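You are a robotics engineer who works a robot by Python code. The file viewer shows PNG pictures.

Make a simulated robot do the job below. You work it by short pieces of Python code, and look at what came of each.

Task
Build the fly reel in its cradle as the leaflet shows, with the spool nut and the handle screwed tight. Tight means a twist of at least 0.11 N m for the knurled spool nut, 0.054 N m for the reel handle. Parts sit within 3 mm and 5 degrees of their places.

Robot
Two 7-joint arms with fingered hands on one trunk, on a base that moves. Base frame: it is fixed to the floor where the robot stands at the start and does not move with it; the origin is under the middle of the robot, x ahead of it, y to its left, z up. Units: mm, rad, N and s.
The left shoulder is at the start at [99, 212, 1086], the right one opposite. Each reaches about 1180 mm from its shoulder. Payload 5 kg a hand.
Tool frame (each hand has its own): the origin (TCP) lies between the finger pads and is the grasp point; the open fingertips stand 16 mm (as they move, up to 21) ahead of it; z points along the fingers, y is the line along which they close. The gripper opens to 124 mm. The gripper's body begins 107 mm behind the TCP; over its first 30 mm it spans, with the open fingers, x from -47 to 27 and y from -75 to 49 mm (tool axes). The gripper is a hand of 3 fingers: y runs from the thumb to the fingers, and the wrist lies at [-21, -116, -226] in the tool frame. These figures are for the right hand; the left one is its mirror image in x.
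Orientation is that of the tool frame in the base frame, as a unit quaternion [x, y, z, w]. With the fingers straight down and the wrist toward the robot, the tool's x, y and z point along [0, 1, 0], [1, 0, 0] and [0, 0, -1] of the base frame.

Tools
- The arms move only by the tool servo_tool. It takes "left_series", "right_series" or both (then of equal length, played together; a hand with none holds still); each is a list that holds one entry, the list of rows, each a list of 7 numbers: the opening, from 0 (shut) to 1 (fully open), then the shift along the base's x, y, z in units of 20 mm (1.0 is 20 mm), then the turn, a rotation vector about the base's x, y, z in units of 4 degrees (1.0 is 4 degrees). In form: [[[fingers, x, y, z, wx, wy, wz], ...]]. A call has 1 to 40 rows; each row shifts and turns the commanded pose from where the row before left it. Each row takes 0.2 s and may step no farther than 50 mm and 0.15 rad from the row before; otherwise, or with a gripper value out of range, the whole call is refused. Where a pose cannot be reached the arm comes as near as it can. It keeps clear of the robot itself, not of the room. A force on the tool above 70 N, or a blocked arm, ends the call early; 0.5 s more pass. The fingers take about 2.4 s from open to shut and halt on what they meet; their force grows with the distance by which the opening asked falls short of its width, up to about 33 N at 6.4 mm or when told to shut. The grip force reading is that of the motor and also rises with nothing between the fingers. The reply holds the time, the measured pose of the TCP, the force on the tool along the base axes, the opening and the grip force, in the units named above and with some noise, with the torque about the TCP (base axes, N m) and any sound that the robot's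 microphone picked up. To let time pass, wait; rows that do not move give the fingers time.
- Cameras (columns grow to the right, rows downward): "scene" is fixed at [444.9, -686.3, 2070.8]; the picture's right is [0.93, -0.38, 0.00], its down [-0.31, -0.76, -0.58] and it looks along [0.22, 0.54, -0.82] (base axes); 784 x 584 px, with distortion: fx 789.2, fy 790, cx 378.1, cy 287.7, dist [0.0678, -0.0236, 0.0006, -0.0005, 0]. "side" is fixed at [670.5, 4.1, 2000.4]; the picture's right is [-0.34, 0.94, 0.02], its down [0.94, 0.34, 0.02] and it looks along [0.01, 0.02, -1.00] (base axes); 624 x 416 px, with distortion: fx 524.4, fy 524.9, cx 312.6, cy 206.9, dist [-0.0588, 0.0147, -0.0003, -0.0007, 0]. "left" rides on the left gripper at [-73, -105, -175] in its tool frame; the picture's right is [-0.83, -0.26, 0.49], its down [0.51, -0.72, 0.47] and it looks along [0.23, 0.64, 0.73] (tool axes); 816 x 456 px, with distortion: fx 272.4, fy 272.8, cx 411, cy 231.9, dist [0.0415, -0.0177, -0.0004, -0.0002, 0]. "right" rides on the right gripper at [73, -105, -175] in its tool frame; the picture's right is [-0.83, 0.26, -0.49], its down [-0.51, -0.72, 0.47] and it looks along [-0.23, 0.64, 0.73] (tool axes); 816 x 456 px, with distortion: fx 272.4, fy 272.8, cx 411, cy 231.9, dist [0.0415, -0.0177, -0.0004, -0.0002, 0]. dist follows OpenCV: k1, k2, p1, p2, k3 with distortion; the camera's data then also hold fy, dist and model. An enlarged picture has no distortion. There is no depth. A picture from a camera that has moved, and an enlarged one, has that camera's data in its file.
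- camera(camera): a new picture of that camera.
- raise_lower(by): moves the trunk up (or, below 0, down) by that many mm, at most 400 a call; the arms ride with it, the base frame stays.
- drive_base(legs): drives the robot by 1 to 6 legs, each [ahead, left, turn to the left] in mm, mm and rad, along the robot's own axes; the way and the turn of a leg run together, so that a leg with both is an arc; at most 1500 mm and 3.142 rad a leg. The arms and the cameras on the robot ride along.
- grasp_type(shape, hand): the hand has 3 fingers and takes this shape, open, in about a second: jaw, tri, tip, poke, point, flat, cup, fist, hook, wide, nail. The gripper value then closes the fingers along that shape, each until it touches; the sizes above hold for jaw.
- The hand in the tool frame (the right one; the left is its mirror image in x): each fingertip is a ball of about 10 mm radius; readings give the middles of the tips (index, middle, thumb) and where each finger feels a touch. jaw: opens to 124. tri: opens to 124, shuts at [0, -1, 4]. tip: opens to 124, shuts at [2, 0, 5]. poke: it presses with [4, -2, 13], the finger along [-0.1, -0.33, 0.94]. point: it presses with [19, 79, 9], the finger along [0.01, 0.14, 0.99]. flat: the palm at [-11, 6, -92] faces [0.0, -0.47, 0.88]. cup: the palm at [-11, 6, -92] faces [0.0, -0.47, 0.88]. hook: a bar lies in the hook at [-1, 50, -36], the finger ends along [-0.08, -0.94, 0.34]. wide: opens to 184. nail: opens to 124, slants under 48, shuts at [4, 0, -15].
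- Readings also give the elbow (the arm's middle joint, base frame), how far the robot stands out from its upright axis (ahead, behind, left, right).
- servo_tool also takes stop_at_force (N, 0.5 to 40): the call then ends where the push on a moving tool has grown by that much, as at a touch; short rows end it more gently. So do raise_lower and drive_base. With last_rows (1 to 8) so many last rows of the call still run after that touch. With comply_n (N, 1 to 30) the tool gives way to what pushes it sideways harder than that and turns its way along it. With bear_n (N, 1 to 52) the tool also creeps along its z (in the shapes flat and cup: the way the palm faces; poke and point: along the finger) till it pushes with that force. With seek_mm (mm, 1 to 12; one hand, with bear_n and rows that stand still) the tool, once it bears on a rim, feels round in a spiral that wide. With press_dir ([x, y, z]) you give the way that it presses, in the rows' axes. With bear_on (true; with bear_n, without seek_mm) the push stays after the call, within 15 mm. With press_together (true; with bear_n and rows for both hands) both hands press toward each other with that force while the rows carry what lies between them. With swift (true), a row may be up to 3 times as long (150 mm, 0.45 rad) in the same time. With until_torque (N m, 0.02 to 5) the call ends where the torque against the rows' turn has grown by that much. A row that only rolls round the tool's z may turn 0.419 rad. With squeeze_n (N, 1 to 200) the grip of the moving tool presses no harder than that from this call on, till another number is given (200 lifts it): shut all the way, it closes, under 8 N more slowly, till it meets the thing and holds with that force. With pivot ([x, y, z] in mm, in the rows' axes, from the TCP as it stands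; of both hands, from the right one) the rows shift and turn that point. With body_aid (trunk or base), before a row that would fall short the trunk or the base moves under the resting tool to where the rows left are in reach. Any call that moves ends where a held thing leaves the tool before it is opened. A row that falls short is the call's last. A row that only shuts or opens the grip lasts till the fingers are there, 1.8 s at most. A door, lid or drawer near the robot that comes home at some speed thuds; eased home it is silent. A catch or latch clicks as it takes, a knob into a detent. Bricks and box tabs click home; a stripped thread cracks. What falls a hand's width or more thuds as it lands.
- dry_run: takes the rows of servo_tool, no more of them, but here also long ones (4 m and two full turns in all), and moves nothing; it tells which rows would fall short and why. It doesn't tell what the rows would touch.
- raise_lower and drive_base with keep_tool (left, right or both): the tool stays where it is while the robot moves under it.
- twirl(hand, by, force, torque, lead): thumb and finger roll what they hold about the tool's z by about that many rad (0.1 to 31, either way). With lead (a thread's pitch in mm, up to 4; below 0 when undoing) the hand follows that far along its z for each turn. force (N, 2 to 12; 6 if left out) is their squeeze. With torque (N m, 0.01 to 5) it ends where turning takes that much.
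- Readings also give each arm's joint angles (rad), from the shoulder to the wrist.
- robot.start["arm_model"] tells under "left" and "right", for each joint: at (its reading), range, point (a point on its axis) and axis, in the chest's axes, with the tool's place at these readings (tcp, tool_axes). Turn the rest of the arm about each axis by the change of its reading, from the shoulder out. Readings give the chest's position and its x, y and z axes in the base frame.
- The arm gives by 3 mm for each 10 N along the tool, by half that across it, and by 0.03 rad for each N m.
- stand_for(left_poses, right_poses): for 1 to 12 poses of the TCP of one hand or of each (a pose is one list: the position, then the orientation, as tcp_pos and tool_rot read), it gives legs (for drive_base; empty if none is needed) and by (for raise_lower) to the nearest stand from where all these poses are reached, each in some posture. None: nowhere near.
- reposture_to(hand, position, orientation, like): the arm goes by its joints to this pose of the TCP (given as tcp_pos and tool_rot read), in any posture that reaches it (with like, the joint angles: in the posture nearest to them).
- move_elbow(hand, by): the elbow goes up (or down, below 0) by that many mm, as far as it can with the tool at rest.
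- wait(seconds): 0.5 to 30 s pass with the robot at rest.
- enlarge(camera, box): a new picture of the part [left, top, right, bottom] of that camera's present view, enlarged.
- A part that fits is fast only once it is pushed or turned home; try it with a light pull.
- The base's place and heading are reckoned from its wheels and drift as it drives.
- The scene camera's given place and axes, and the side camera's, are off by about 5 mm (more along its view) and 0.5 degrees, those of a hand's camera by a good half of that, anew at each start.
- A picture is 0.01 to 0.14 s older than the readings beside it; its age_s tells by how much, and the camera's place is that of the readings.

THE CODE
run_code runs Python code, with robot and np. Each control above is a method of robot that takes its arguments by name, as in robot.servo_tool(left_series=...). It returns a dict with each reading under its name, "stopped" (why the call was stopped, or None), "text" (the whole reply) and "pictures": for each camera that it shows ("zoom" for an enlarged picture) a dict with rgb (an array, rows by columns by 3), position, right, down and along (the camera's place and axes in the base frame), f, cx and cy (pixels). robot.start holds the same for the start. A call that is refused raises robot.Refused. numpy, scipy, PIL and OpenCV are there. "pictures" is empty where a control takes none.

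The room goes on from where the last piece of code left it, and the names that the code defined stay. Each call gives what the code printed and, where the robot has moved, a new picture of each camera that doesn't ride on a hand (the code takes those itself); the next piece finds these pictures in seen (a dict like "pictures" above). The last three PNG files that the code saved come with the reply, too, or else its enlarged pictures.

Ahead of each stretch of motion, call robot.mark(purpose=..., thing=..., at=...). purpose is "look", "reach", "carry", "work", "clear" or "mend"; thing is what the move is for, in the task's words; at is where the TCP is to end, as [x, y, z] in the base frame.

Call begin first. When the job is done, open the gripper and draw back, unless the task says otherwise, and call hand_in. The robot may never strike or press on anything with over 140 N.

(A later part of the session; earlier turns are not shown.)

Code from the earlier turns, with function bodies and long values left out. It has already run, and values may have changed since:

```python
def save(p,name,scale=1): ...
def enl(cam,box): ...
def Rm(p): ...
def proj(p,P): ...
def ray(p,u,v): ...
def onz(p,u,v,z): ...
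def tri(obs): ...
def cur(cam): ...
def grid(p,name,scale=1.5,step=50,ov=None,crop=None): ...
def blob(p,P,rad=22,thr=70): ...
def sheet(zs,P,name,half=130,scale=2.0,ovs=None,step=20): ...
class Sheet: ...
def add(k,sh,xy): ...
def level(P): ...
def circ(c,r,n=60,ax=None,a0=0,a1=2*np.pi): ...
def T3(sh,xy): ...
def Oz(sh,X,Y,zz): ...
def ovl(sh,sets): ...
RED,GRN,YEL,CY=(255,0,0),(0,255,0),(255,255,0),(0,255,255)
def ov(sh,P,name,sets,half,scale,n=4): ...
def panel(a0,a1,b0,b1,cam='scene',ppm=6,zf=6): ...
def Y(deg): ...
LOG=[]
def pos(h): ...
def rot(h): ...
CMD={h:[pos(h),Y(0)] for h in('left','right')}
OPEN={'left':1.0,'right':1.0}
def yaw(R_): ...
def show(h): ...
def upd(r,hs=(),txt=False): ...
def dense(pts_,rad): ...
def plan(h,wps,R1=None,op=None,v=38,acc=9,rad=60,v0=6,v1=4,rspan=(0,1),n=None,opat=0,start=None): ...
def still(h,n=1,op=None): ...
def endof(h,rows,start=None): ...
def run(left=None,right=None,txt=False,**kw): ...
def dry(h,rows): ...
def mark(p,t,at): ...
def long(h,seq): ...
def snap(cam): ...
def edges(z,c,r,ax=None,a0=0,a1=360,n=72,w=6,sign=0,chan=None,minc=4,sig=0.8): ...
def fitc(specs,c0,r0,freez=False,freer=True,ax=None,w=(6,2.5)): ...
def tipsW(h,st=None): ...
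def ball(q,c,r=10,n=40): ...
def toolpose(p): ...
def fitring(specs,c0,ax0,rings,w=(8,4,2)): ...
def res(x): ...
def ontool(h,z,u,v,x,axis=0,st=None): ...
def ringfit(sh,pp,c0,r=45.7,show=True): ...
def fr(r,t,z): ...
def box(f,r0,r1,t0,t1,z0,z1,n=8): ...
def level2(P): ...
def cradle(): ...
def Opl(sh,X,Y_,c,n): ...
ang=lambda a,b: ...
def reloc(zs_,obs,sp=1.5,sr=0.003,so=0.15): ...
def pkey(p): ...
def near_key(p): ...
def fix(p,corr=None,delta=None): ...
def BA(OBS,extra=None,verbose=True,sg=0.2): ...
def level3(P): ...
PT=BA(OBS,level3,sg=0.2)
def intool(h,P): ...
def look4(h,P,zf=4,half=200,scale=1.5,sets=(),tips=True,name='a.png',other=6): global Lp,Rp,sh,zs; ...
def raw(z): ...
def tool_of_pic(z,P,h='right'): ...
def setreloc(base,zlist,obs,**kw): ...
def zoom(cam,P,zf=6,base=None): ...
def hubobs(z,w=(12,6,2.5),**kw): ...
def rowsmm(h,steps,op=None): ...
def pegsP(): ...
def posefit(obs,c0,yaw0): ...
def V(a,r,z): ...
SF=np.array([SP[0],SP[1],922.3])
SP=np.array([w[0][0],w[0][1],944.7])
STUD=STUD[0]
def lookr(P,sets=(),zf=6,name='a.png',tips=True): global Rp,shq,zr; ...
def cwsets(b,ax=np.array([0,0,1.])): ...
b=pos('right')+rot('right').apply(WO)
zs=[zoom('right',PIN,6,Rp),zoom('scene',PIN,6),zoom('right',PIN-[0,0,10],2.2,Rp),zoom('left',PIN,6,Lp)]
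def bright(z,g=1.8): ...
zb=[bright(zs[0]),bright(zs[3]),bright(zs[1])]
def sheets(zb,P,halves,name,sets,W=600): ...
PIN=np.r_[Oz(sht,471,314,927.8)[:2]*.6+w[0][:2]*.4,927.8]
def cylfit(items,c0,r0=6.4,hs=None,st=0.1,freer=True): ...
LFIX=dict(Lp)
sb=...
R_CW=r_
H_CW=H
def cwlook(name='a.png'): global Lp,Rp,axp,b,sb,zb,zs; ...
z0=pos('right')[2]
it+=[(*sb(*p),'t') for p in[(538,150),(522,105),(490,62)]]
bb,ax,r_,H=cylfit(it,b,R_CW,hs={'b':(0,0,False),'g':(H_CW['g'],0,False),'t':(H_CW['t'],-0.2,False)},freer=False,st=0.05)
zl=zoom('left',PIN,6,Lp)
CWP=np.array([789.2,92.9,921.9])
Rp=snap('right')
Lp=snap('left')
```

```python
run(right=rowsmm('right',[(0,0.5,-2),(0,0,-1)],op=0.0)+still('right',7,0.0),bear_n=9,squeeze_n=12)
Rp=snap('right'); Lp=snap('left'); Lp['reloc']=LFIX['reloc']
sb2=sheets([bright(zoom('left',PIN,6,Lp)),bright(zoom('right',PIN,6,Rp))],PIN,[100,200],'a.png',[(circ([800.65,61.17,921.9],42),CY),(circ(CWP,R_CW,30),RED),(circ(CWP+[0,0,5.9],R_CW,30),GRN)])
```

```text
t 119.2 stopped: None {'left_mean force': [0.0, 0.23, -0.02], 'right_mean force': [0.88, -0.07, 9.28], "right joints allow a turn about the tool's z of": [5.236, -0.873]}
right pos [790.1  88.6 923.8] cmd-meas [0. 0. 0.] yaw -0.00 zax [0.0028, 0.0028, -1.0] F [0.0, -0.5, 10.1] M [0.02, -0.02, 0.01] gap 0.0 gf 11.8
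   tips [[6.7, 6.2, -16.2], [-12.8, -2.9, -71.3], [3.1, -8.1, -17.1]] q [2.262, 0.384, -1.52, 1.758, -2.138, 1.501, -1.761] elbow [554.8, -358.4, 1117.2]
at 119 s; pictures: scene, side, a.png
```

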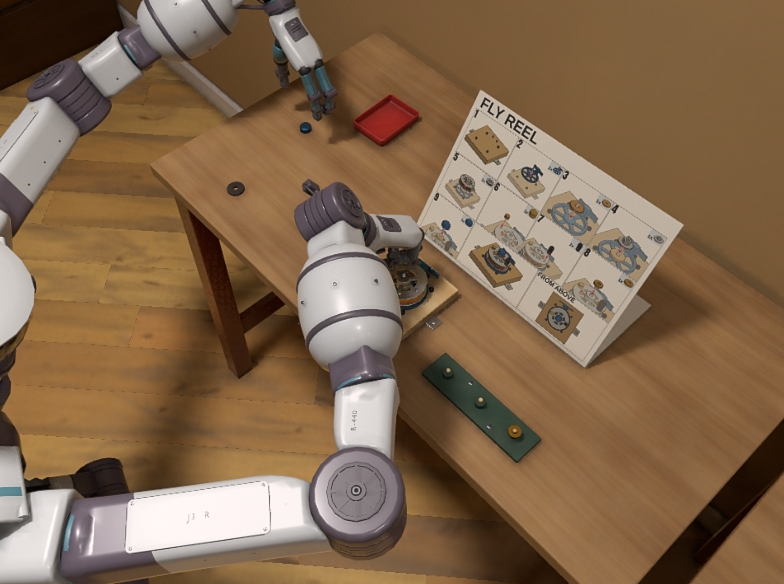

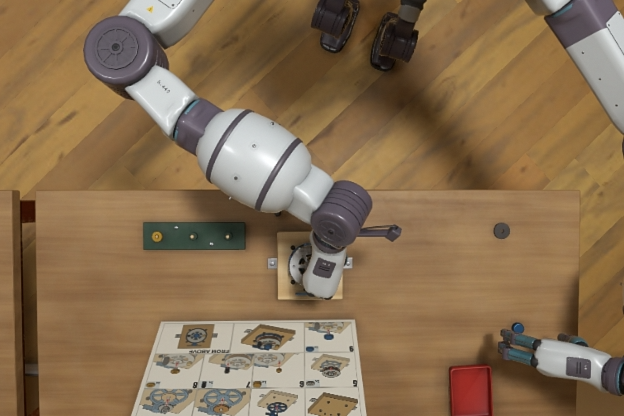

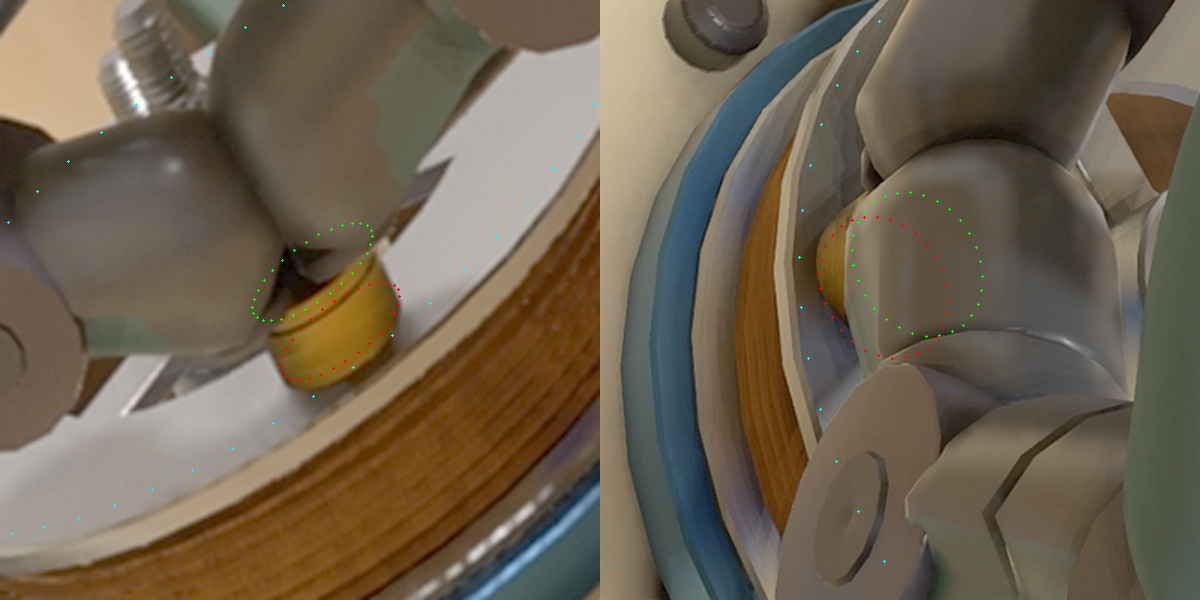

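```python
HD=PT['handle'].copy(); tgt=HD-Y(-20).apply([1.8,-0.7,0]); tgt[2]=925
mark('clear','counterweight',[780,75,980])
p0=CMD['right'][0]
run(right=plan('right',[[p0[0],p0[1],960],[p0[0]-12,p0[1]-15,980]],v=18,acc=6,v0=6,v1=8,rad=25))
mark('reach','handle',[tgt[0],tgt[1],893])
upd(robot.grasp_type(shape='tip',hand='right'),['right']); OPEN['right']=1.0
run(right=plan('right',[[tgt[0],tgt[1]+5,975],tgt],-20,op=0.23,v=24,acc=6,v0=8,v1=3,rad=45,n=10))
print('handle in tool',intool('right',HD))
Rp=snap('right'); Lp=snap('left'); Lp['reloc']=LFIX['reloc']; tw=tipsW('right')
HB=HD-[0,0,25]
zs=[zoom('right',HD,4.5,Rp),zoom('left',HD,6,Lp),zoom('scene',PIN-[0,30,5],6),zoom('side',SF,6)]
sets=[(circ(HD,6,24),RED),(circ(HB,7,24),RED),(circ(HD-[0,0,3],8,24),YEL),(circ(CWP,R_CW,24),RED),(circ(STUD,1.5,10),GRN),(circ(SP,2,10),GRN),(circ([800.65,61.17,921.9],42),CY)]
sh=Sheet(zs,[HD,HD,SF,SF],'a.png',half=200,scale=1.5,ovs=[[(proj(fix(z),s),c) for s,c in sets]+[(ball(fix(z),t),GRN) for t in tw] for z in zs])
```

```text
t 120.8 stopped: None {"right joints allow a turn about the tool's z of": [5.061, -0.873]}
right pos [780.4  73.7 976. ] cmd-meas [-2.3 -0.1  4. ] yaw -0.00 zax [0.0014, 0.0014, -1.0] F [-0.6, -0.3, 0.4] M [0.0, -0.01, 0.0] gap 0.0 gf 12.0
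   tips [[7.6, 5.9, -15.5], [-12.0, -1.8, -71.1], [3.1, -8.1, -17.1]] q [2.318, 0.415, -1.475, 1.787, -2.068, 1.552, -1.787] elbow [547.6, -372.3, 1146.8]
t 121.7 stopped: None {}
right pos [780.5  73.9 975.9] cmd-meas [-2.4 -0.3  4.1] yaw 0.00 zax [0.0, 0.0, -1.0] F [-0.6, 0.1, -0.2] M [-0.04, -0.01, 0.02] gap 111.2 gf 0.0
   tips [[-0.4, 69.5, 3.1], [-11.8, -4.7, -58.3], [1.5, -68.4, 3.3]] q [2.318, 0.414, -1.475, 1.785, -2.066, 1.552, -1.789] elbow [547.9, -372.1, 1143.1]
t 124.5 stopped: None {"right joints allow a turn about the tool's z of": [4.887, -1.222]}
right pos [721.  -40.8 919.3] cmd-meas [-0.47 -1.93  5.7 ] yaw -19.79 zax [0.0016, 0.0012, -1.0] F [0.5, -0.6, -0.7] M [-0.03, 0.01, 0.0] gap 27.6 gf 0.1
   tips [[1.4, 24.1, 5.0], [-13.0, -3.0, -55.7], [0.8, -25.4, 4.1]] q [2.264, 0.606, -1.517, 2.04, -2.124, 1.744, -1.433] elbow [512.4, -456.6, 1117.7]
handle in tool [-0.21 -0.51 23.6 ]
at 125 s; pictures: scene, side, a.png
```

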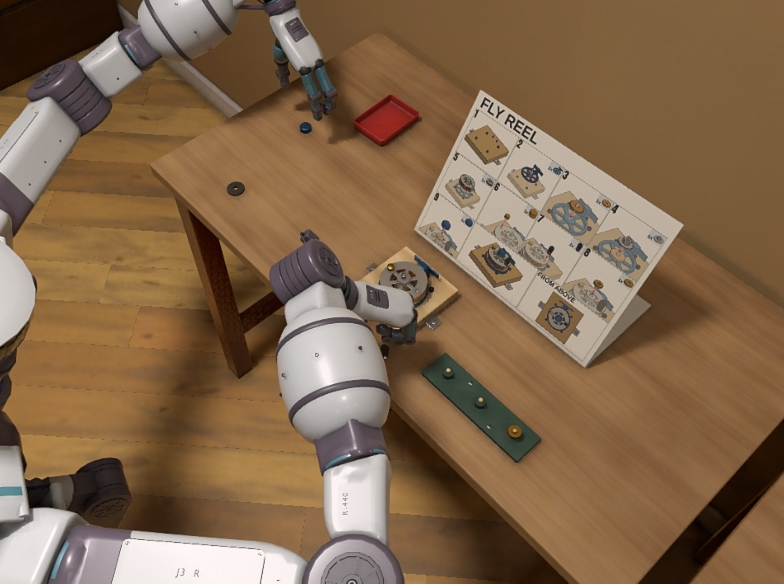

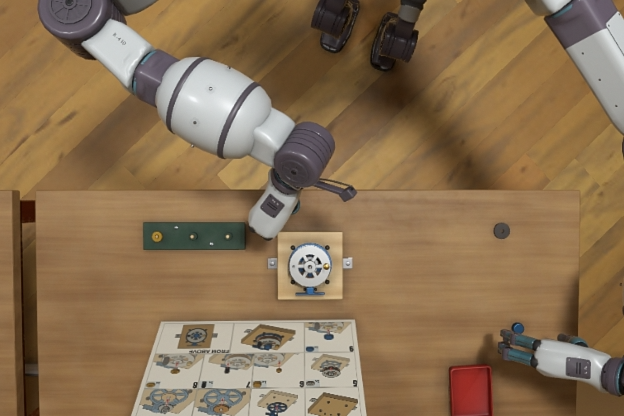

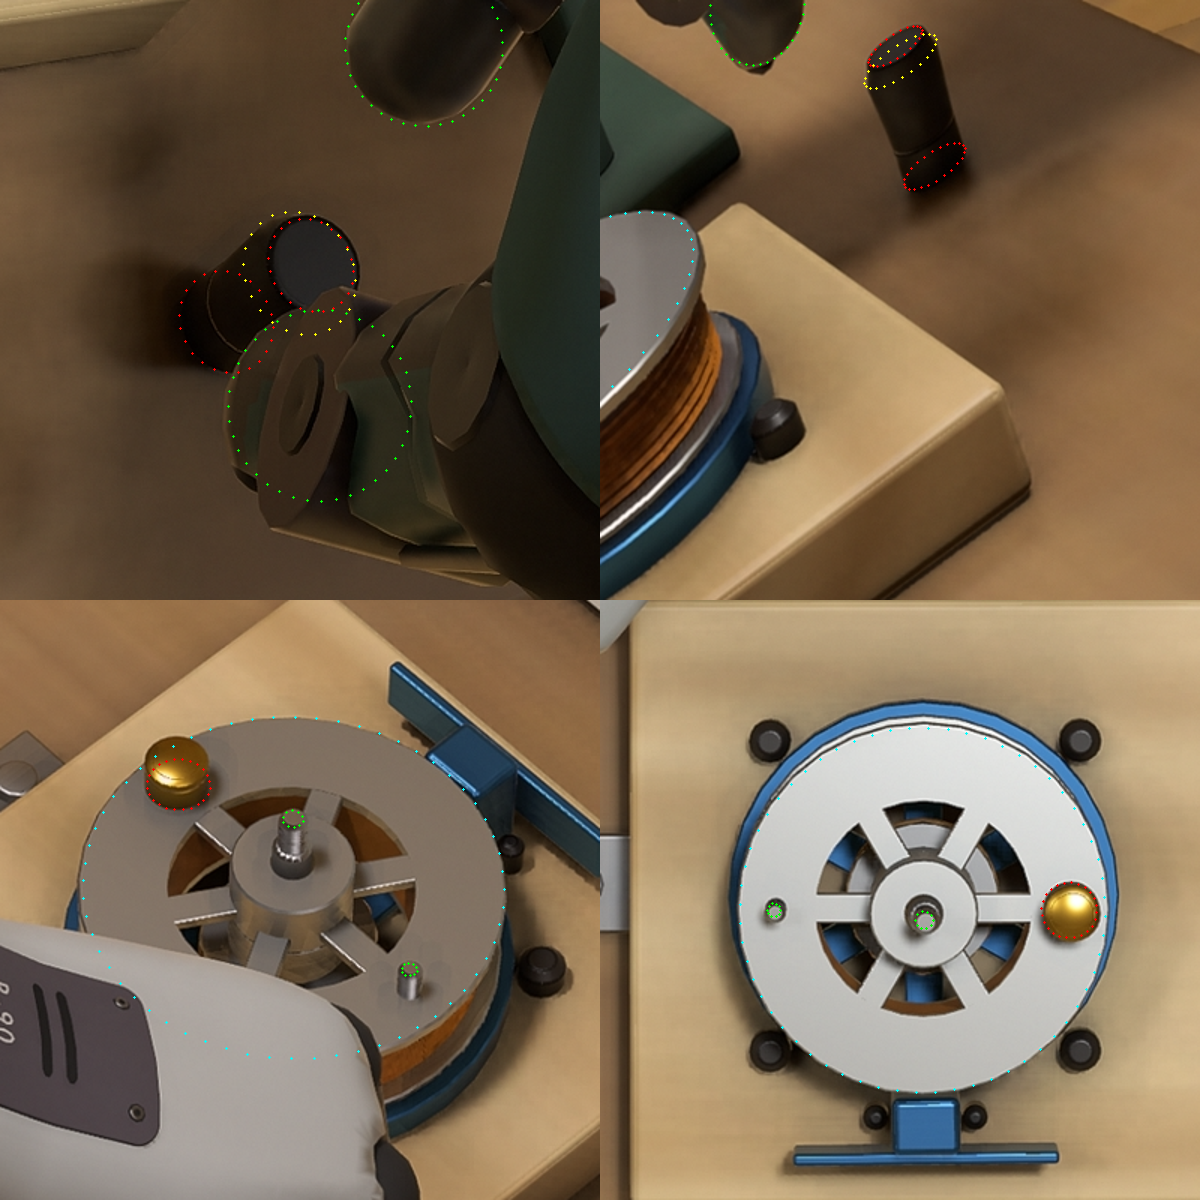

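```python
CMD['right'][0]=pos('right')
d=rot('right').apply([-1.8,0.3,0]); p0=CMD['right'][0]; tgt=p0+d; tgt[2]=893.3
run(right=plan('right',[tgt+[0,0,14],tgt],v=8,acc=3,v0=4,v1=2,rad=6))
print('handle in tool',intool('right',HD))
hsets=[(circ(HD,6,24),RED),(circ(HB,7,24),RED)]
lookr(HD-[0,0,8],hsets,zf=5)
```

```text
t 126.2 stopped: None {"right joints allow a turn about the tool's z of": [4.887, -1.222]}
right pos [720.4 -43.9 893.1] cmd-meas [0.27 1.3  0.2 ] yaw -19.70 zax [0.0016, 0.0012, -1.0] F [-0.8, 0.7, -0.6] M [-0.01, 0.0, -0.01] gap 26.3 gf 0.1
   tips [[1.4, 24.1, 5.0], [-13.0, -3.0, -55.7], [0.8, -25.4, 4.1]] q [2.234, 0.613, -1.539, 2.049, -2.164, 1.723, -1.421] elbow [509.5, -458.0, 1103.4]
handle in tool [ 2.95 -0.96 -2.6 ]
at 126 s; pictures: scene, side, a.png
```

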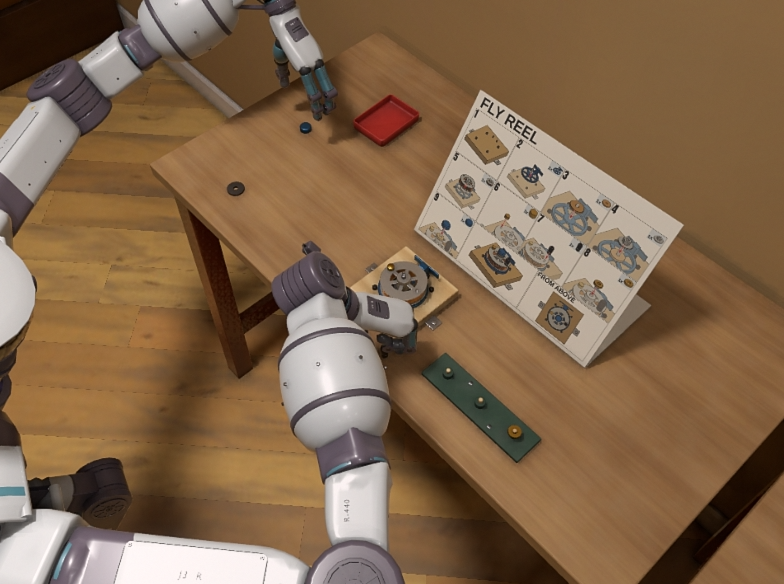

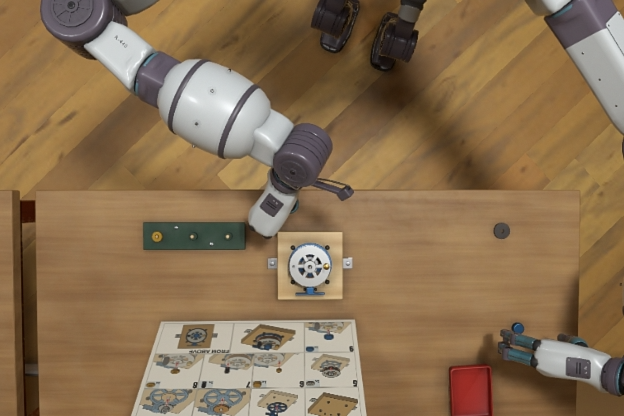

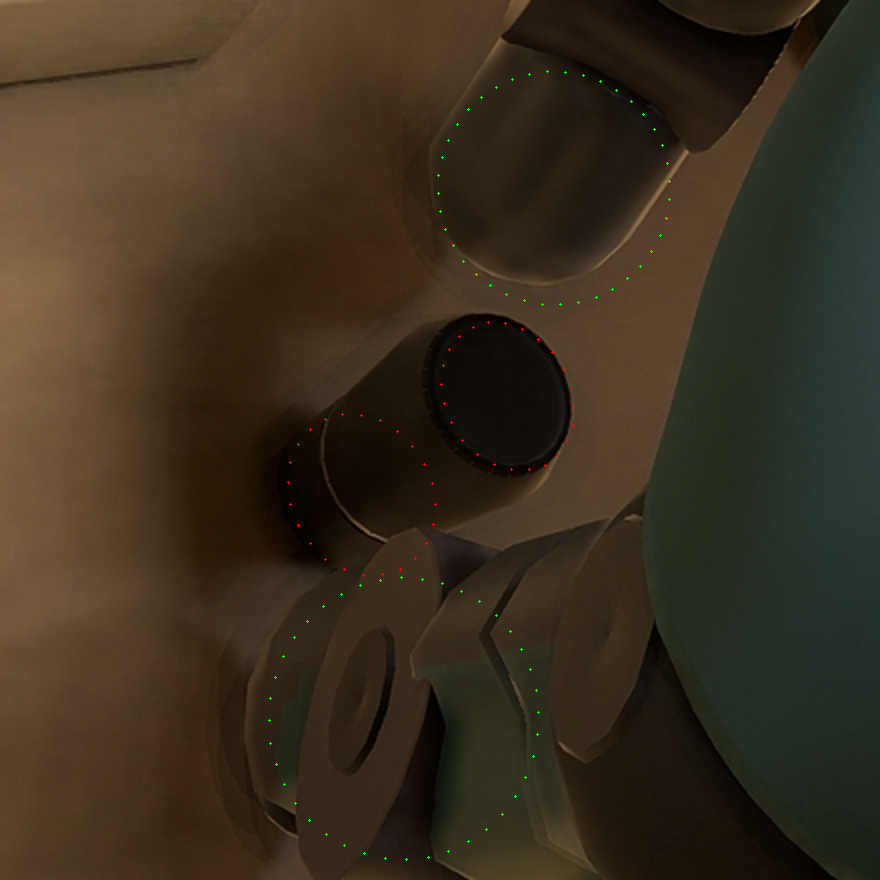

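```python
d=rot('right').apply([1.4,-0.2,0])
run(right=rowsmm('right',[(d[0],d[1],0)])+still('right',5,0.0),squeeze_n=5)
print('handle in tool',intool('right',HD))
lookr(HD-[0,0,8],hsets,zf=5)
```

```text
t 128.3 stopped: None {'left_mean force': [0.23, -0.06, 0.07], 'right_mean force': [-0.09, 0.11, -0.12], 'right_touch': [[1.7, 7.1, 3.4], None, [0.4, -8.5, 3.1]], "right joints allow a turn about the tool's z of": [4.887, -1.222]}
right pos [721.  -43.1 894.3] cmd-meas [-0.04  1.89 -1.  ] yaw -19.70 zax [0.0016, 0.0012, -1.0] F [0.6, -0.2, 0.2] M [0.0, 0.03, 0.02] gap 12.6 gf 4.8
   tips [[2.4, 14.1, 4.7], [-13.6, -3.6, -67.7], [-0.3, -17.2, 3.0]] q [2.234, 0.611, -1.538, 2.047, -2.162, 1.724, -1.421] elbow [507.8, -454.0, 1101.9]
handle in tool [ 1.99 -1.26 -1.4 ]
at 128 s; pictures: scene, side, a.png
```

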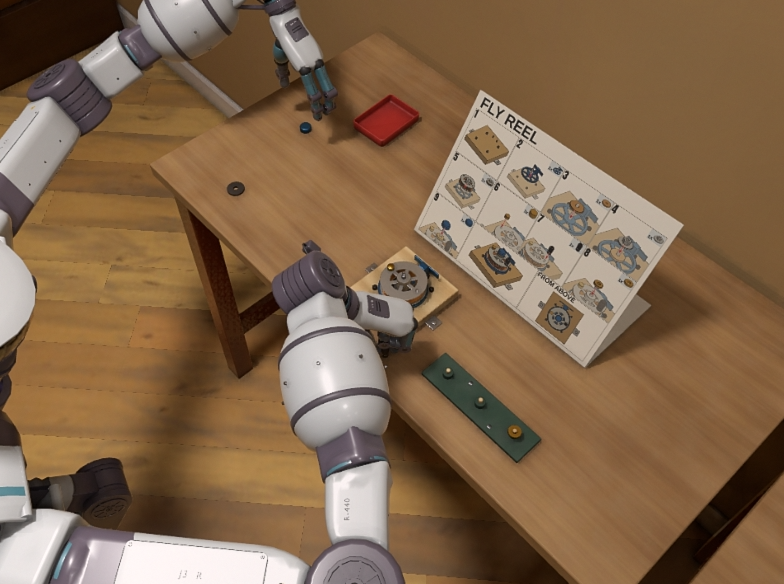

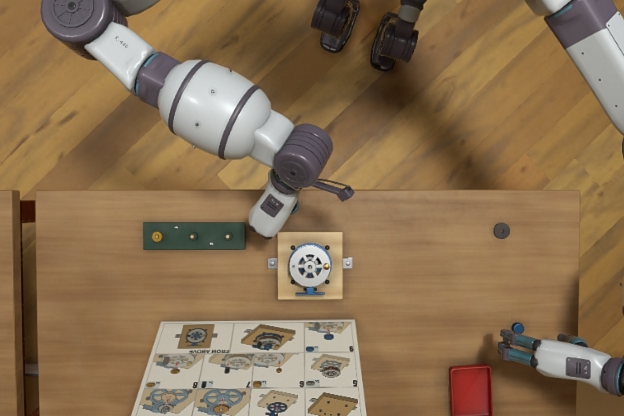

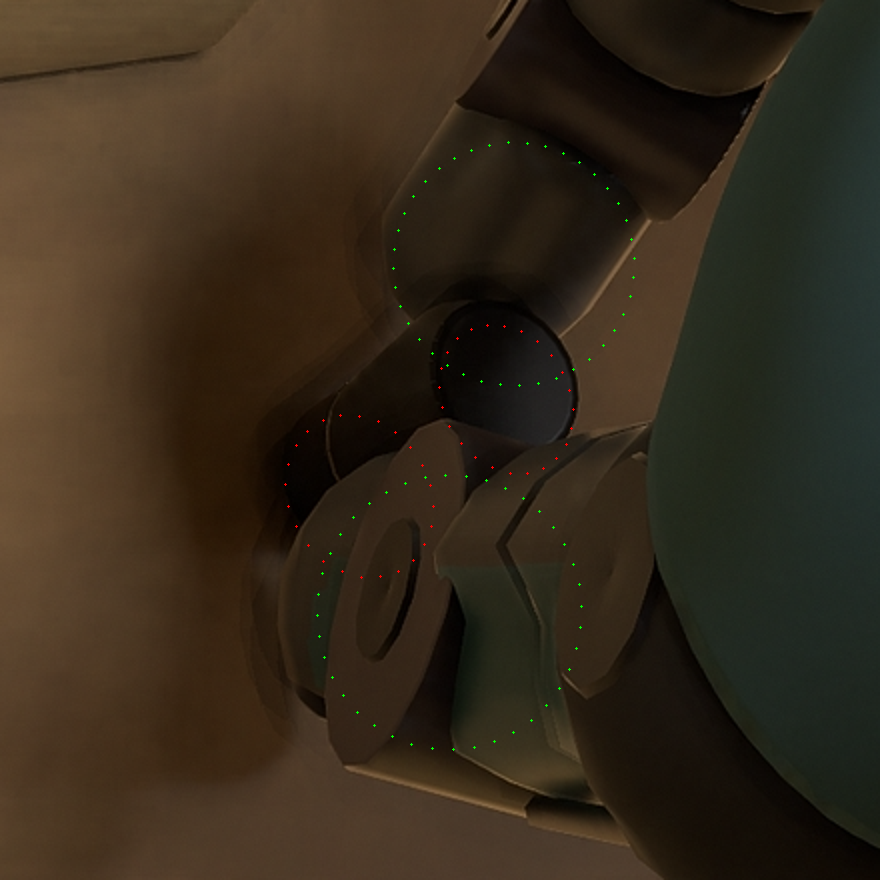

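```python
STUD=np.array([811.25,28.85,929.2])
mark('carry','handle',[STUD[0],STUD[1],950])
WO=np.array([1.6,-0.3,23.6])
tgt=STUD-Y(0).apply(WO); tgt[2]=959.5; tgt[:2]+=[-0.3,0.5]
p0=CMD['right'][0]
run(right=plan('right',[[p0[0],p0[1],980],[tgt[0]-2,tgt[1]-1,985],tgt],0,v=20,acc=4,v0=4,v1=3,rad=35,rspan=(0.2,.9)))
b=pos('right')+rot('right').apply(WO); print('bottom - stud',b-STUD)
Rp=snap('right'); Lp=snap('left'); Lp['reloc']=LFIX['reloc']
zs=[zoom('right',STUD+[0,0,12],6,Rp),zoom('left',STUD,6,Lp),zoom('scene',STUD,6),zoom('right',STUD,2.2,Rp)]
zb=[bright(z,2.2) for z in zs]
hs_=[(circ(b,7,24),RED),(circ(b+[0,0,25],6,24),RED),(circ(STUD,1.5,10),GRN),(circ(STUD-[0,0,7.2],2.5,12),GRN),(pegsP(),GRN),(circ(SP,2,10),GRN)]
sb=sheets(zb,b+[0,0,8],[180,100,100,200],'a.png',hs_)
```

```text
t 131.7 stopped: None {'right_touch': [[1.9, 6.7, 4.4], None, [1.0, -10.0, 2.3]], "right joints allow a turn about the tool's z of": [5.061, -0.873]}
right pos [811.1  25.1 959.6] cmd-meas [ 0.15  2.65 -0.1 ] yaw -0.00 zax [0.0042, 0.0014, -1.0] F [0.2, -0.4, 0.1] M [-0.02, -0.02, -0.01] gap 12.6 gf 4.5
   tips [[2.4, 14.1, 4.7], [-13.6, -3.6, -67.7], [-0.3, -17.2, 3.0]] q [2.3, 0.492, -1.48, 1.763, -2.08, 1.491, -1.871] elbow [535.9, -407.9, 1131.7]
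bottom - stud [-0.35 -2.12  6.8 ]
at 132 s; pictures: scene, side, a.png
```

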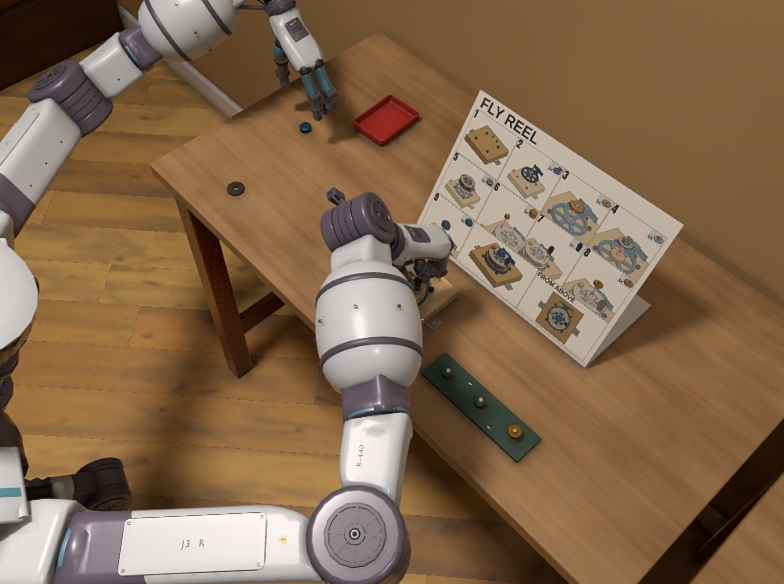

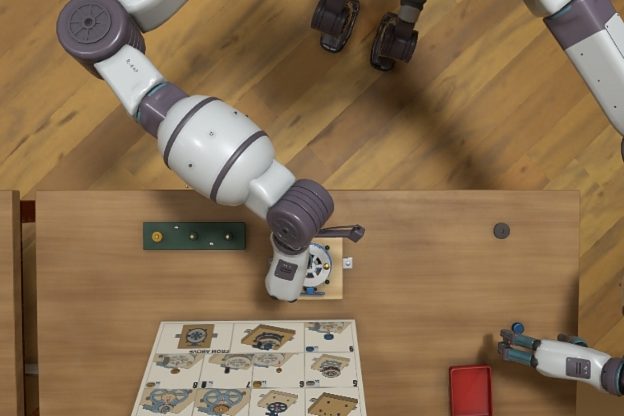

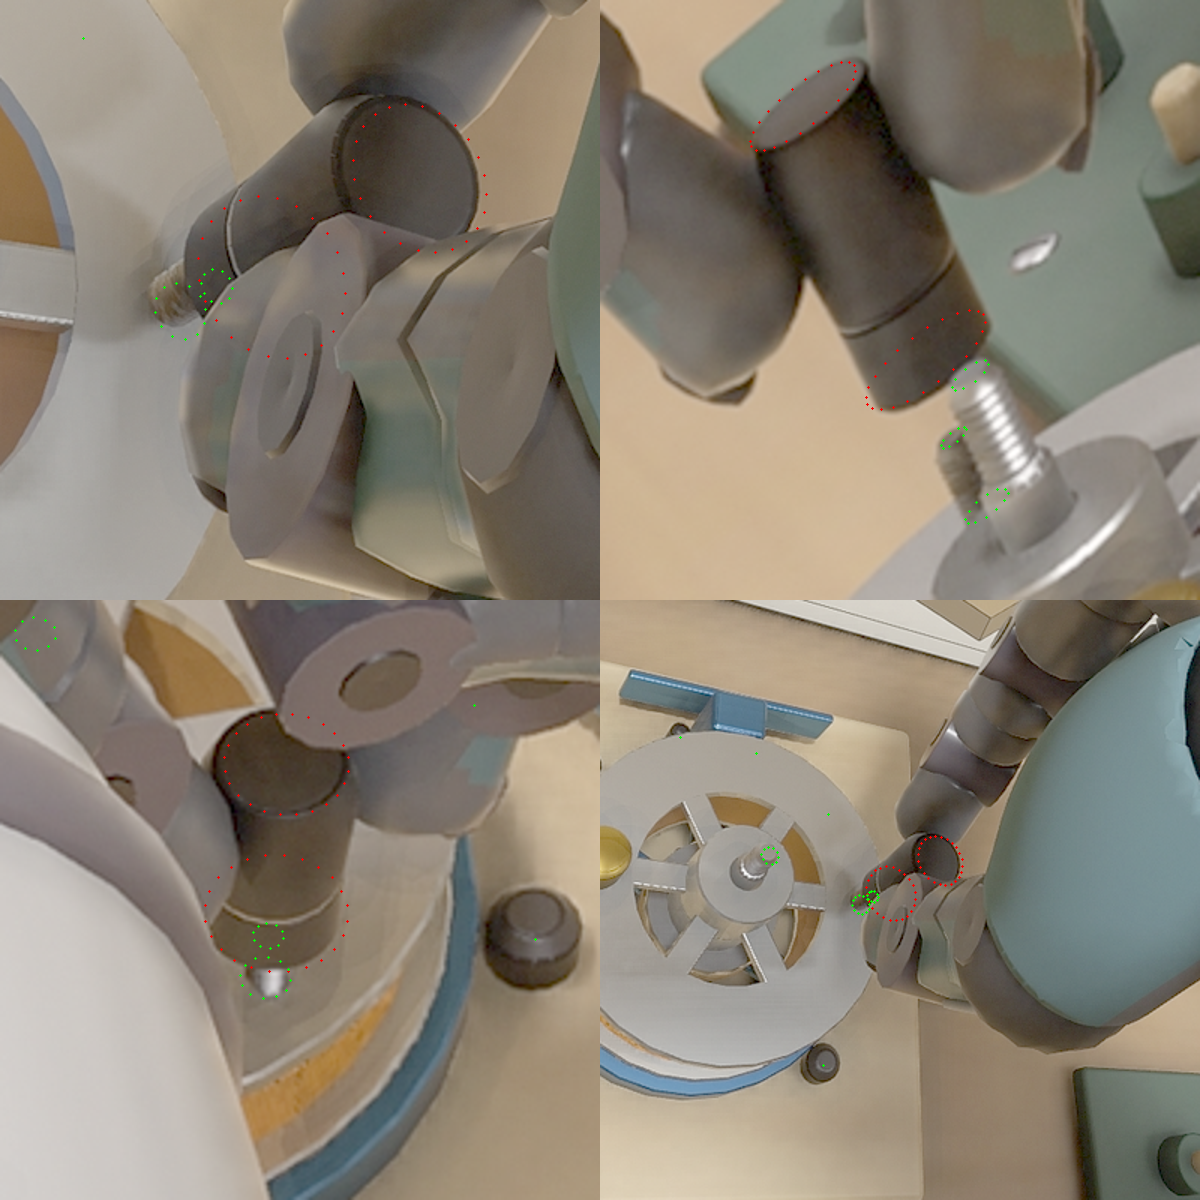

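```python
setreloc(Rp,[zs[0],zs[3],zb[0],zb[3]],[(*sb(768,855),SP),(*sb(820,1063),PT['pegNR']),(*sb(175,299),STUD-[0,0,7.2])])
it=[(*sb(*p),'b') for p in[(185,265),(190,232),(205,207),(195,305),(880,407),(905,405),(940,387),(975,352),(988,325),(217,943),(245,963),(280,968),(315,957),(335,932)]]
it+=[(*sb(*p),'g') for p in[(227,232),(232,200),(236,272),(845,333),(880,324),(920,298),(948,266),(240,912),(280,921),(320,908)]]
it+=[(*sb(*p),'t') for p in[(342,170),(355,125),(385,104),(430,110),(465,145),(474,195),(352,205),(762,142),(790,100),(830,70),(858,68),(845,103),(800,138),(220,765),(240,795),(285,808),(325,795),(341,765),(245,722)]]
bb,ax,r_,H=cylfit(it,b,7,hs={'b':(0,0,False),'g':(7,0,True),'t':(25,-1.1,True)},st=0.05); print('bottom - stud',bb-STUD,'in tool',intool('right',bb))
sb=sheets(zb,b+[0,0,8],[180,100,100,200],'a.png',[(circ(bb,r_,24,ax=ax),RED),(circ(bb+H['g']*ax,r_,24,ax=ax),CY),(circ(bb+H['t']*ax,r_-1.1,24,ax=ax),RED)]+hs_[2:])
```

```text
reloc [-0.16  0.14 -0.09] [-0.49 -0.76  0.36] [-0.06 -0.32  0.2  -0.06 -0.14  0.39]
[810.54  27.36 935.86] [-0.006, -0.003, 1.0] r 6.8 {'b': 0, 'g': np.float64(7.66780661791443), 't': np.float64(25.038773132488977)} [-0.02 -0.04  0.08  0.13 -0.31 -0.03  0.16  0.02  0.05 -0.2  -0.03  0.04  0.11 -0.07 -0.09 -0.01 -0.01 -0.16  0.04  0.24  0.27 -0.31 -0.19 -0.11 -0.09 -0.3
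  0.01  0.5   0.73  0.6   0.08 -0.42 -0.25  0.03  0.14  0.37  0.18  0.06 -0.21 -0.27  0.04  0.23  0.08 -0.02 -0.01 -0.06  0.13  0.01]
bottom - stud [-0.71 -1.49  6.66] in tool [ 2.22 -0.66 23.74]
at 132 s; pictures: a.png
```

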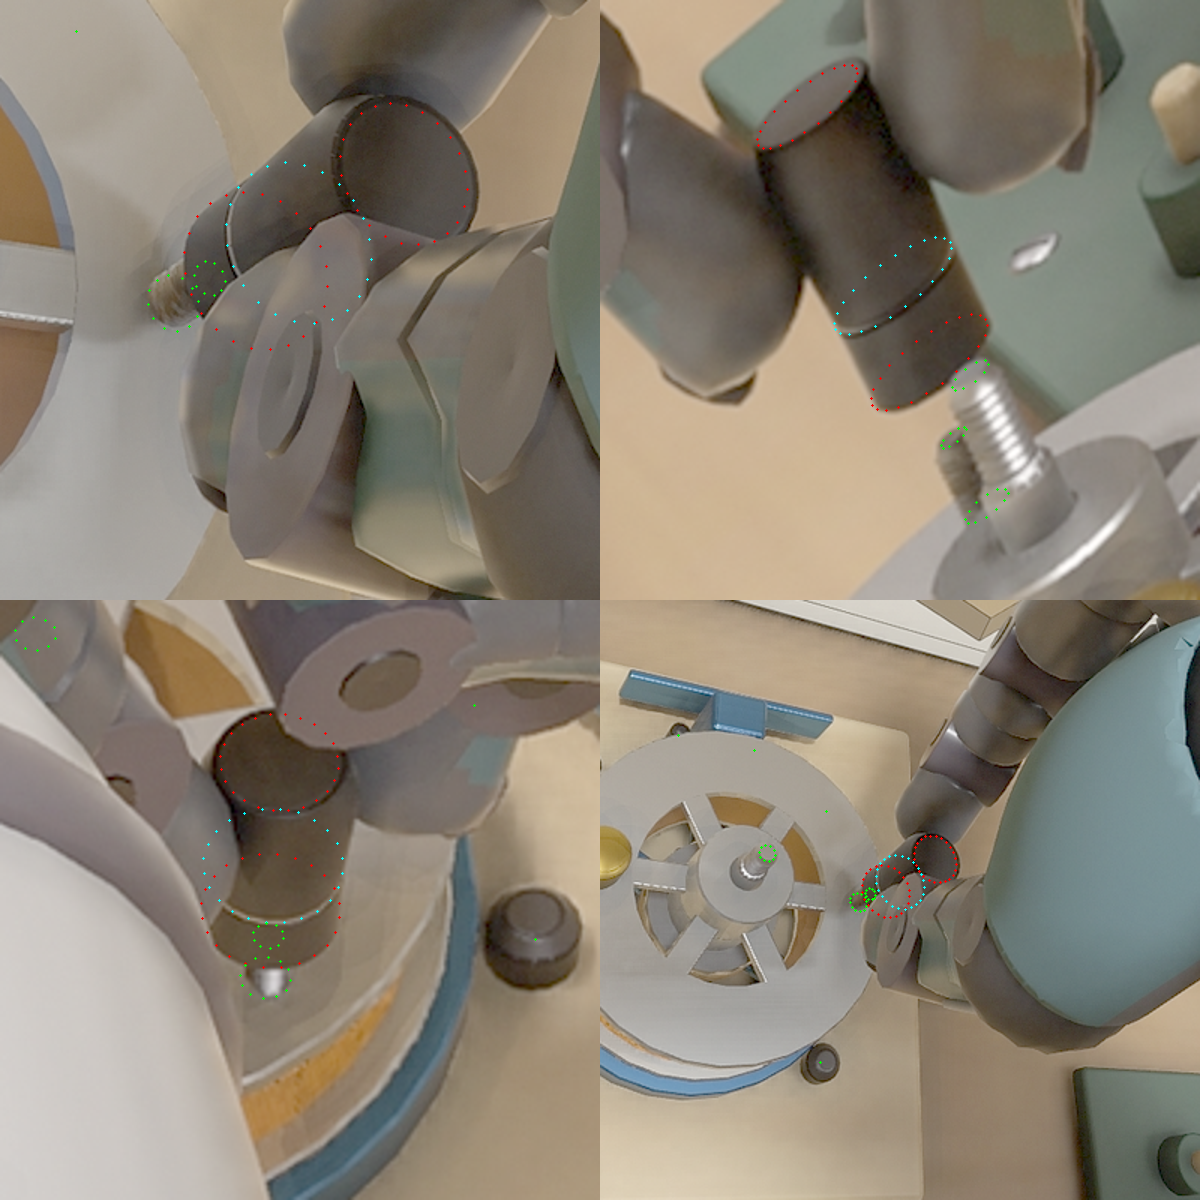

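```python
WO=intool('right',bb); R_H=r_; H_H=H
run(right=rowsmm('right',[(0.5,1.1,-2.5),(0.2,0.5,-1.7),(0,0,-0.8)]))
def hdlook(b=None,name='a.png'):
    global Rp,Lp,zs,zb,sb
    if b is None: b=pos('right')+rot('right').apply(WO)
    print('pred bottom - stud',b-STUD)
    Rp=snap('right'); Lp=snap('left'); Lp['reloc']=LFIX['reloc']
    zs=[zoom('right',STUD+[0,0,10],6,Rp),zoom('left',STUD,6,Lp),zoom('scene',STUD,6),zoom('right',STUD,2.2,Rp)]
    zb=[bright(z,2.2) for z in zs]
    sb=sheets(zb,b+[0,0,8],[180,100,100,200],name,[(circ(b,R_H,24),RED),(circ(b+[0,0,H_H['g']],R_H,24),CY),(circ(b+[0,0,25],R_H-1.1,24),RED)]+hs_[2:]); return b
b=hdlook()
```

```text
t 132.7 stopped: None {'right_touch': [[1.8, 7.7, 5.3], None, [1.4, -7.9, 3.1]], "right joints allow a turn about the tool's z of": [5.061, -0.873]}
right pos [812.5  28.3 956.5] cmd-meas [-0.55  1.05 -2.  ] yaw -0.00 zax [0.0042, 0.0014, -1.0] F [0.1, 0.0, -0.3] M [0.02, -0.04, 0.05] gap 9.7 gf 4.6
   tips [[2.6, 14.6, 6.3], [-13.2, -3.0, -68.6], [2.3, -17.2, 3.6]] q [2.295, 0.487, -1.484, 1.759, -2.086, 1.487, -1.868] elbow [537.8, -404.4, 1126.3]
pred bottom - stud [0.69 1.71 3.56]
at 133 s; pictures: scene, side, a.png
```

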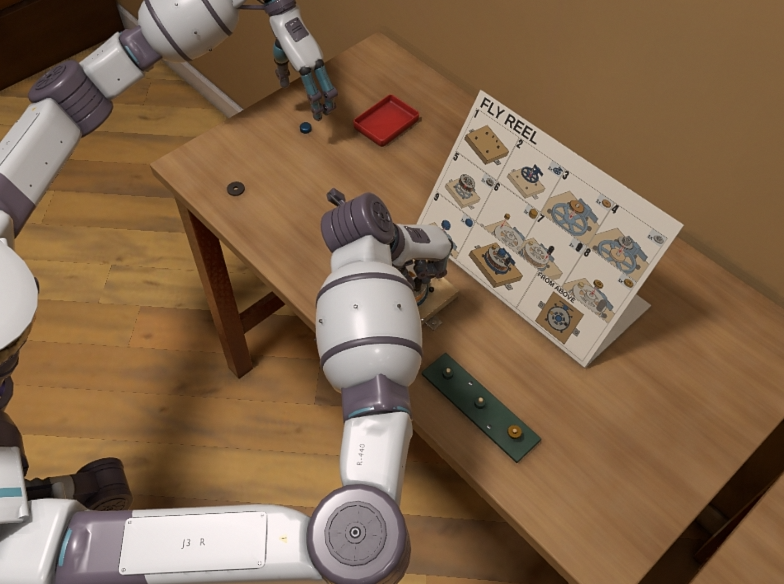

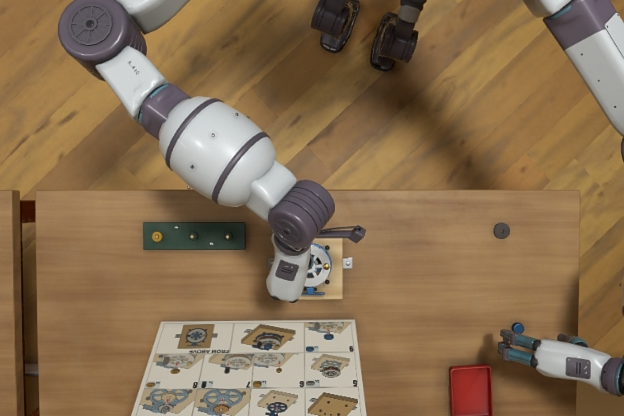

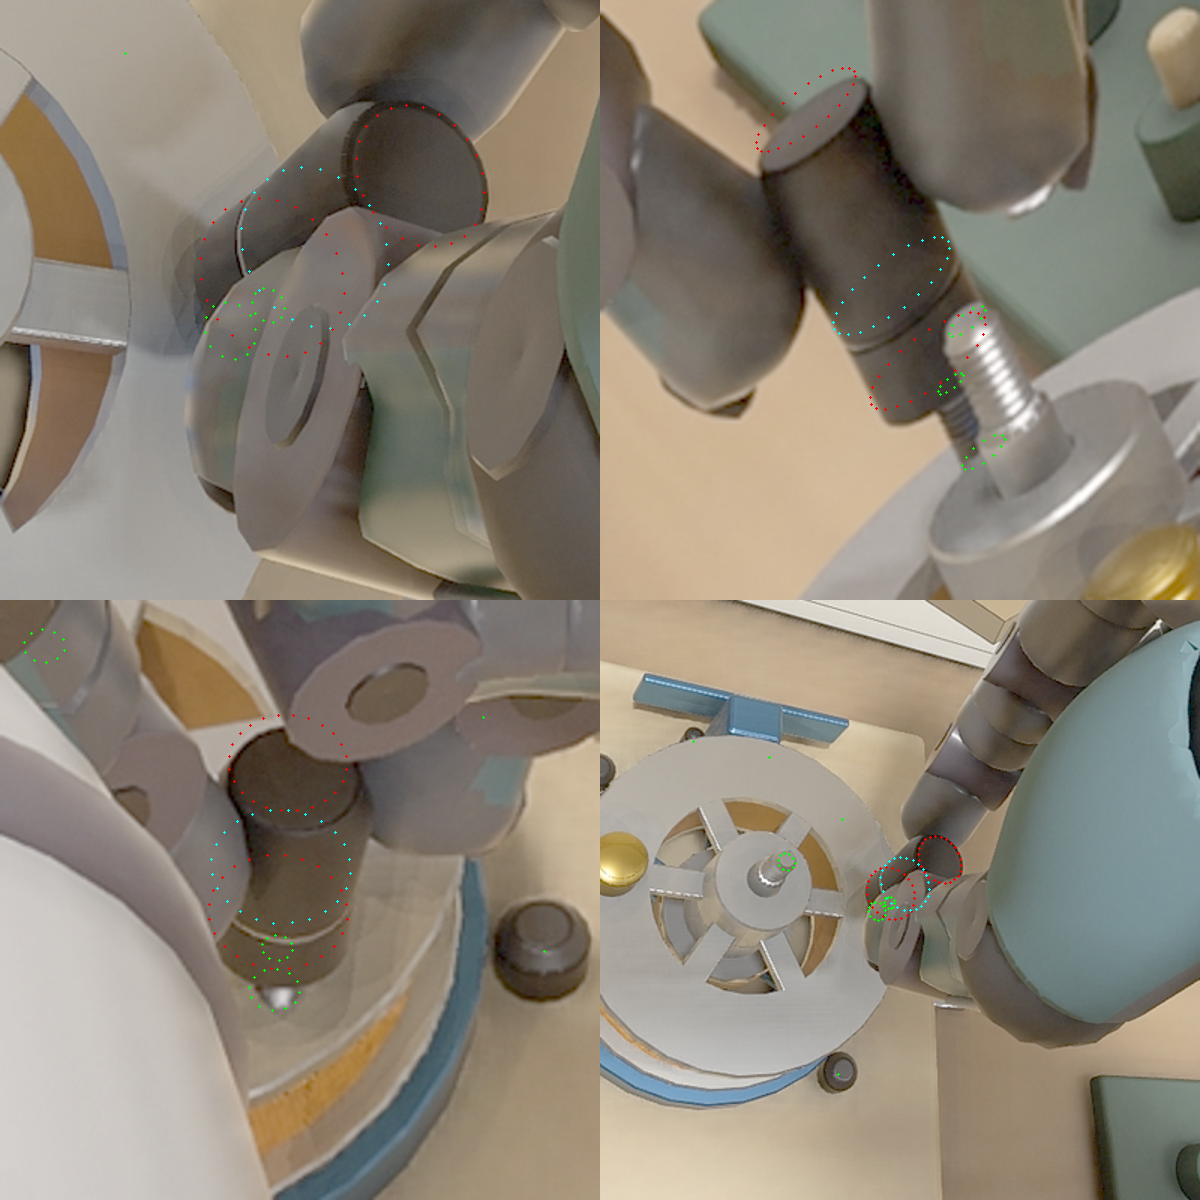

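```python
print(pos('right'), CMD['right'][0], OPEN, STUD)
out=hdlook()
```

```text
[812.5  28.3 956.5] [811.95  29.35 954.5 ] {'left': 0.8, 'right': 0.0} [811.25  28.85 929.2 ]
pred bottom - stud [0.69 1.71 3.56]
at 133 s; pictures: a.png
```

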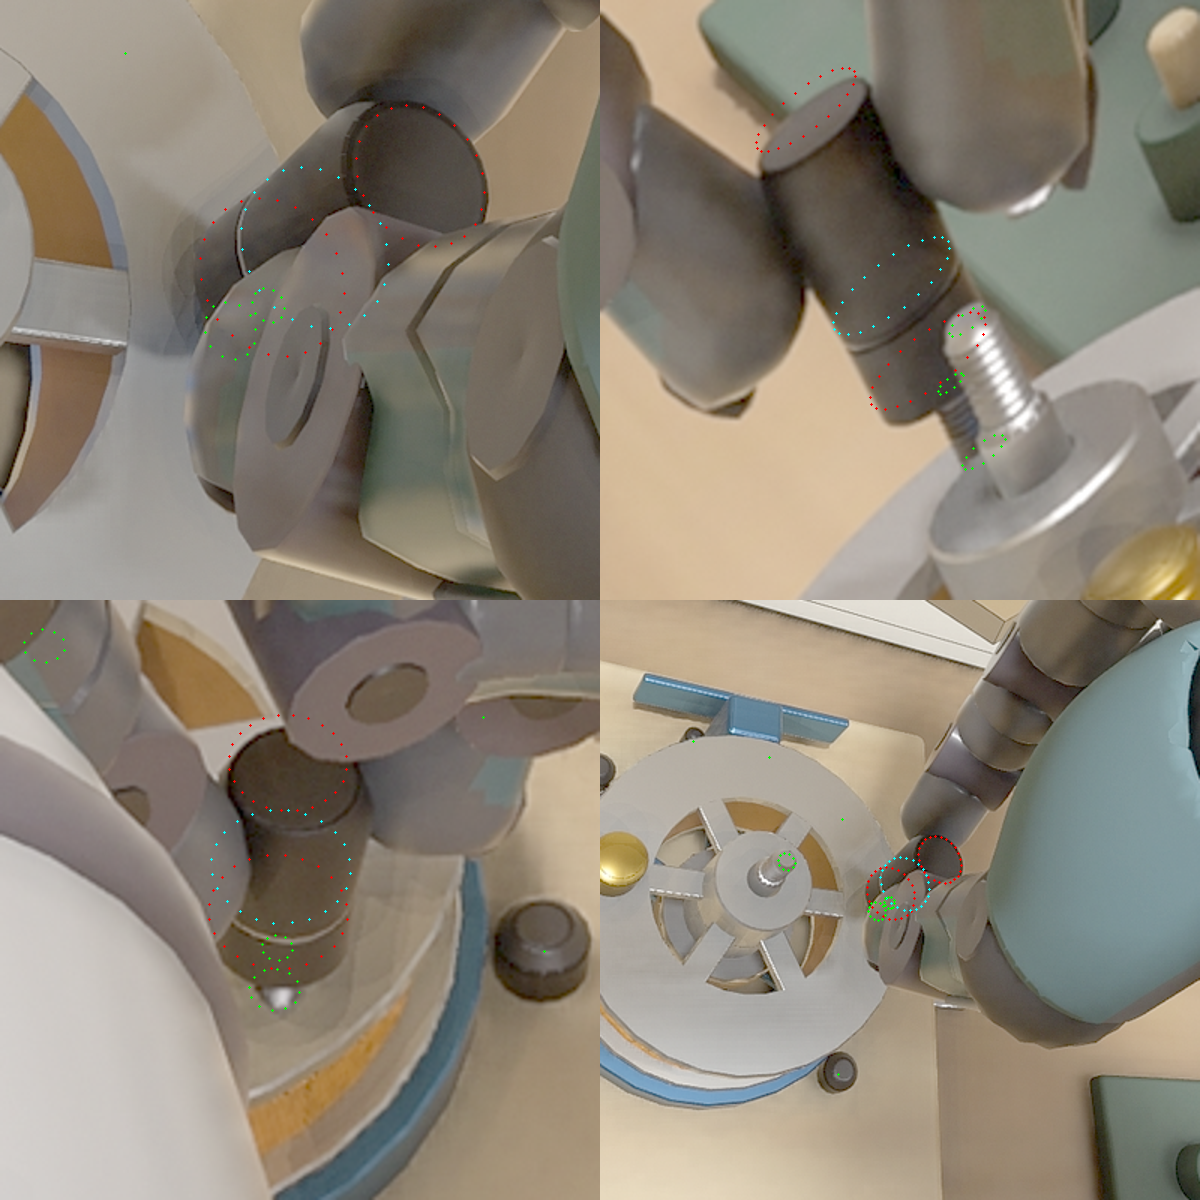

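```python
cl=[(762,160,'t'),(790,121,'t'),(830,90,'t'),(862,77,'t'),(850,348,'g'),(900,330,'g'),(945,288,'g'),(960,264,'g'),(888,423,'b'),(915,418,'b'),
(229,775,'t'),(250,738,'t'),(357,795,'t'),(240,935,'g'),(285,943,'g'),(330,932,'g'),(235,975,'b'),(285,988,'b'),(335,972,'b')]
it=[(*sb(x,y),k) for x,y,k in cl]
c,n_,r_,H=cylfit(it,out,7,hs={'b':(0,0,False),'g':(7,0,True),'t':(25,-1.1,True)},st=0.05)
print('bottom-stud',c-STUD)
sets=[(circ(c,r_,30,ax=n_),RED),(circ(c+n_*H['g'],r_,30,ax=n_),CY),(circ(c+n_*H['t'],r_-1.1,30,ax=n_),RED)]+hs_[2:]
sb2=sheets(zb[1:3],c+[0,0,5],[70,70],'b.png',sets,W=700)
print(LOG[-1])
```

```text
[811.68  29.82 931.23] [0.014, -0.01, 1.0] r 7.39 {'b': 0, 'g': np.float64(7.7038375965822), 't': np.float64(24.658367004691502)} [-0.09 -0.09 -0.05  0.19 -0.15  0.15 -0.01 -0.06 -0.08  0.16 -0.14  0.18  0.11  0.25 -0.12 -0.   -0.13 -0.11  0.17  0.04 -0.03  0.12  0.14 -0.07]
bottom-stud [0.43 0.97 2.03]
clock: 132.7
left_tcp_pos: [782.0, 541.1, 962.6]
left_tool_rot: [0.984, 0.176, 0.003, -0.001]
left_ft_force: [-0.7, 0.8, -0.9]
left_moment: [-0.01, 0.02, 0.0]
left_finger_gap: 99.7
left_finger_force: 0.0
left_shape: tri
left_fingertips: [[-11.7, 59.6, 5.3], [12.8, 59.0, 5.0], [0.2, -61.3, 4.2]]
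left_joint angles: [1.899, 1.066, -0.803, 1.182, 1.827, -1.686, -1.073]
left_elbow: [348.4, 616.2, 1031.1]
right_tcp_pos: [812.5, 28.3, 956.5]
right_tool_rot: [0.707, 0.707, 0.002, 0.001]
right_ft_force: [0.1, 0.0, -0.3]
right_moment: [0.02, -0.04, 0.05]
right_finger_gap: 9.7
right_finger_force: 4.6
right_shape: tip
right_fingertips: [[2.6, 14.6, 6.3], [-13.2, -3.0, -68.6], [2.3, -17.2, 3.6]]
right_touch: [[1.8, 7.7, 5.3], -, [1.4, -7.9, 3.1]]
right_joint angles: [2.295, 0.487, -1.484, 1.759, -2.086, 1.487, -1.868]
right_elbow: [537.8, -404.4, 1126.3]
right joints allow a turn about the tool's z of: [5.061, -0.873]
trunk travel left (down, up): [-273.0, 291.0]
robot x, y, heading: [0.0, 0.6, -0.0]
stands out: [867.0, 297.0, 755.0, 480.0]
chest position: [84.1, 0.6, 1096.1]
chest axes: [[0.8062, 0.0, -0.5917], [0.0, 1.0, 0.0], [0.5917, 0.0, 0.8062]]
at 133 s; pictures: b.png
```

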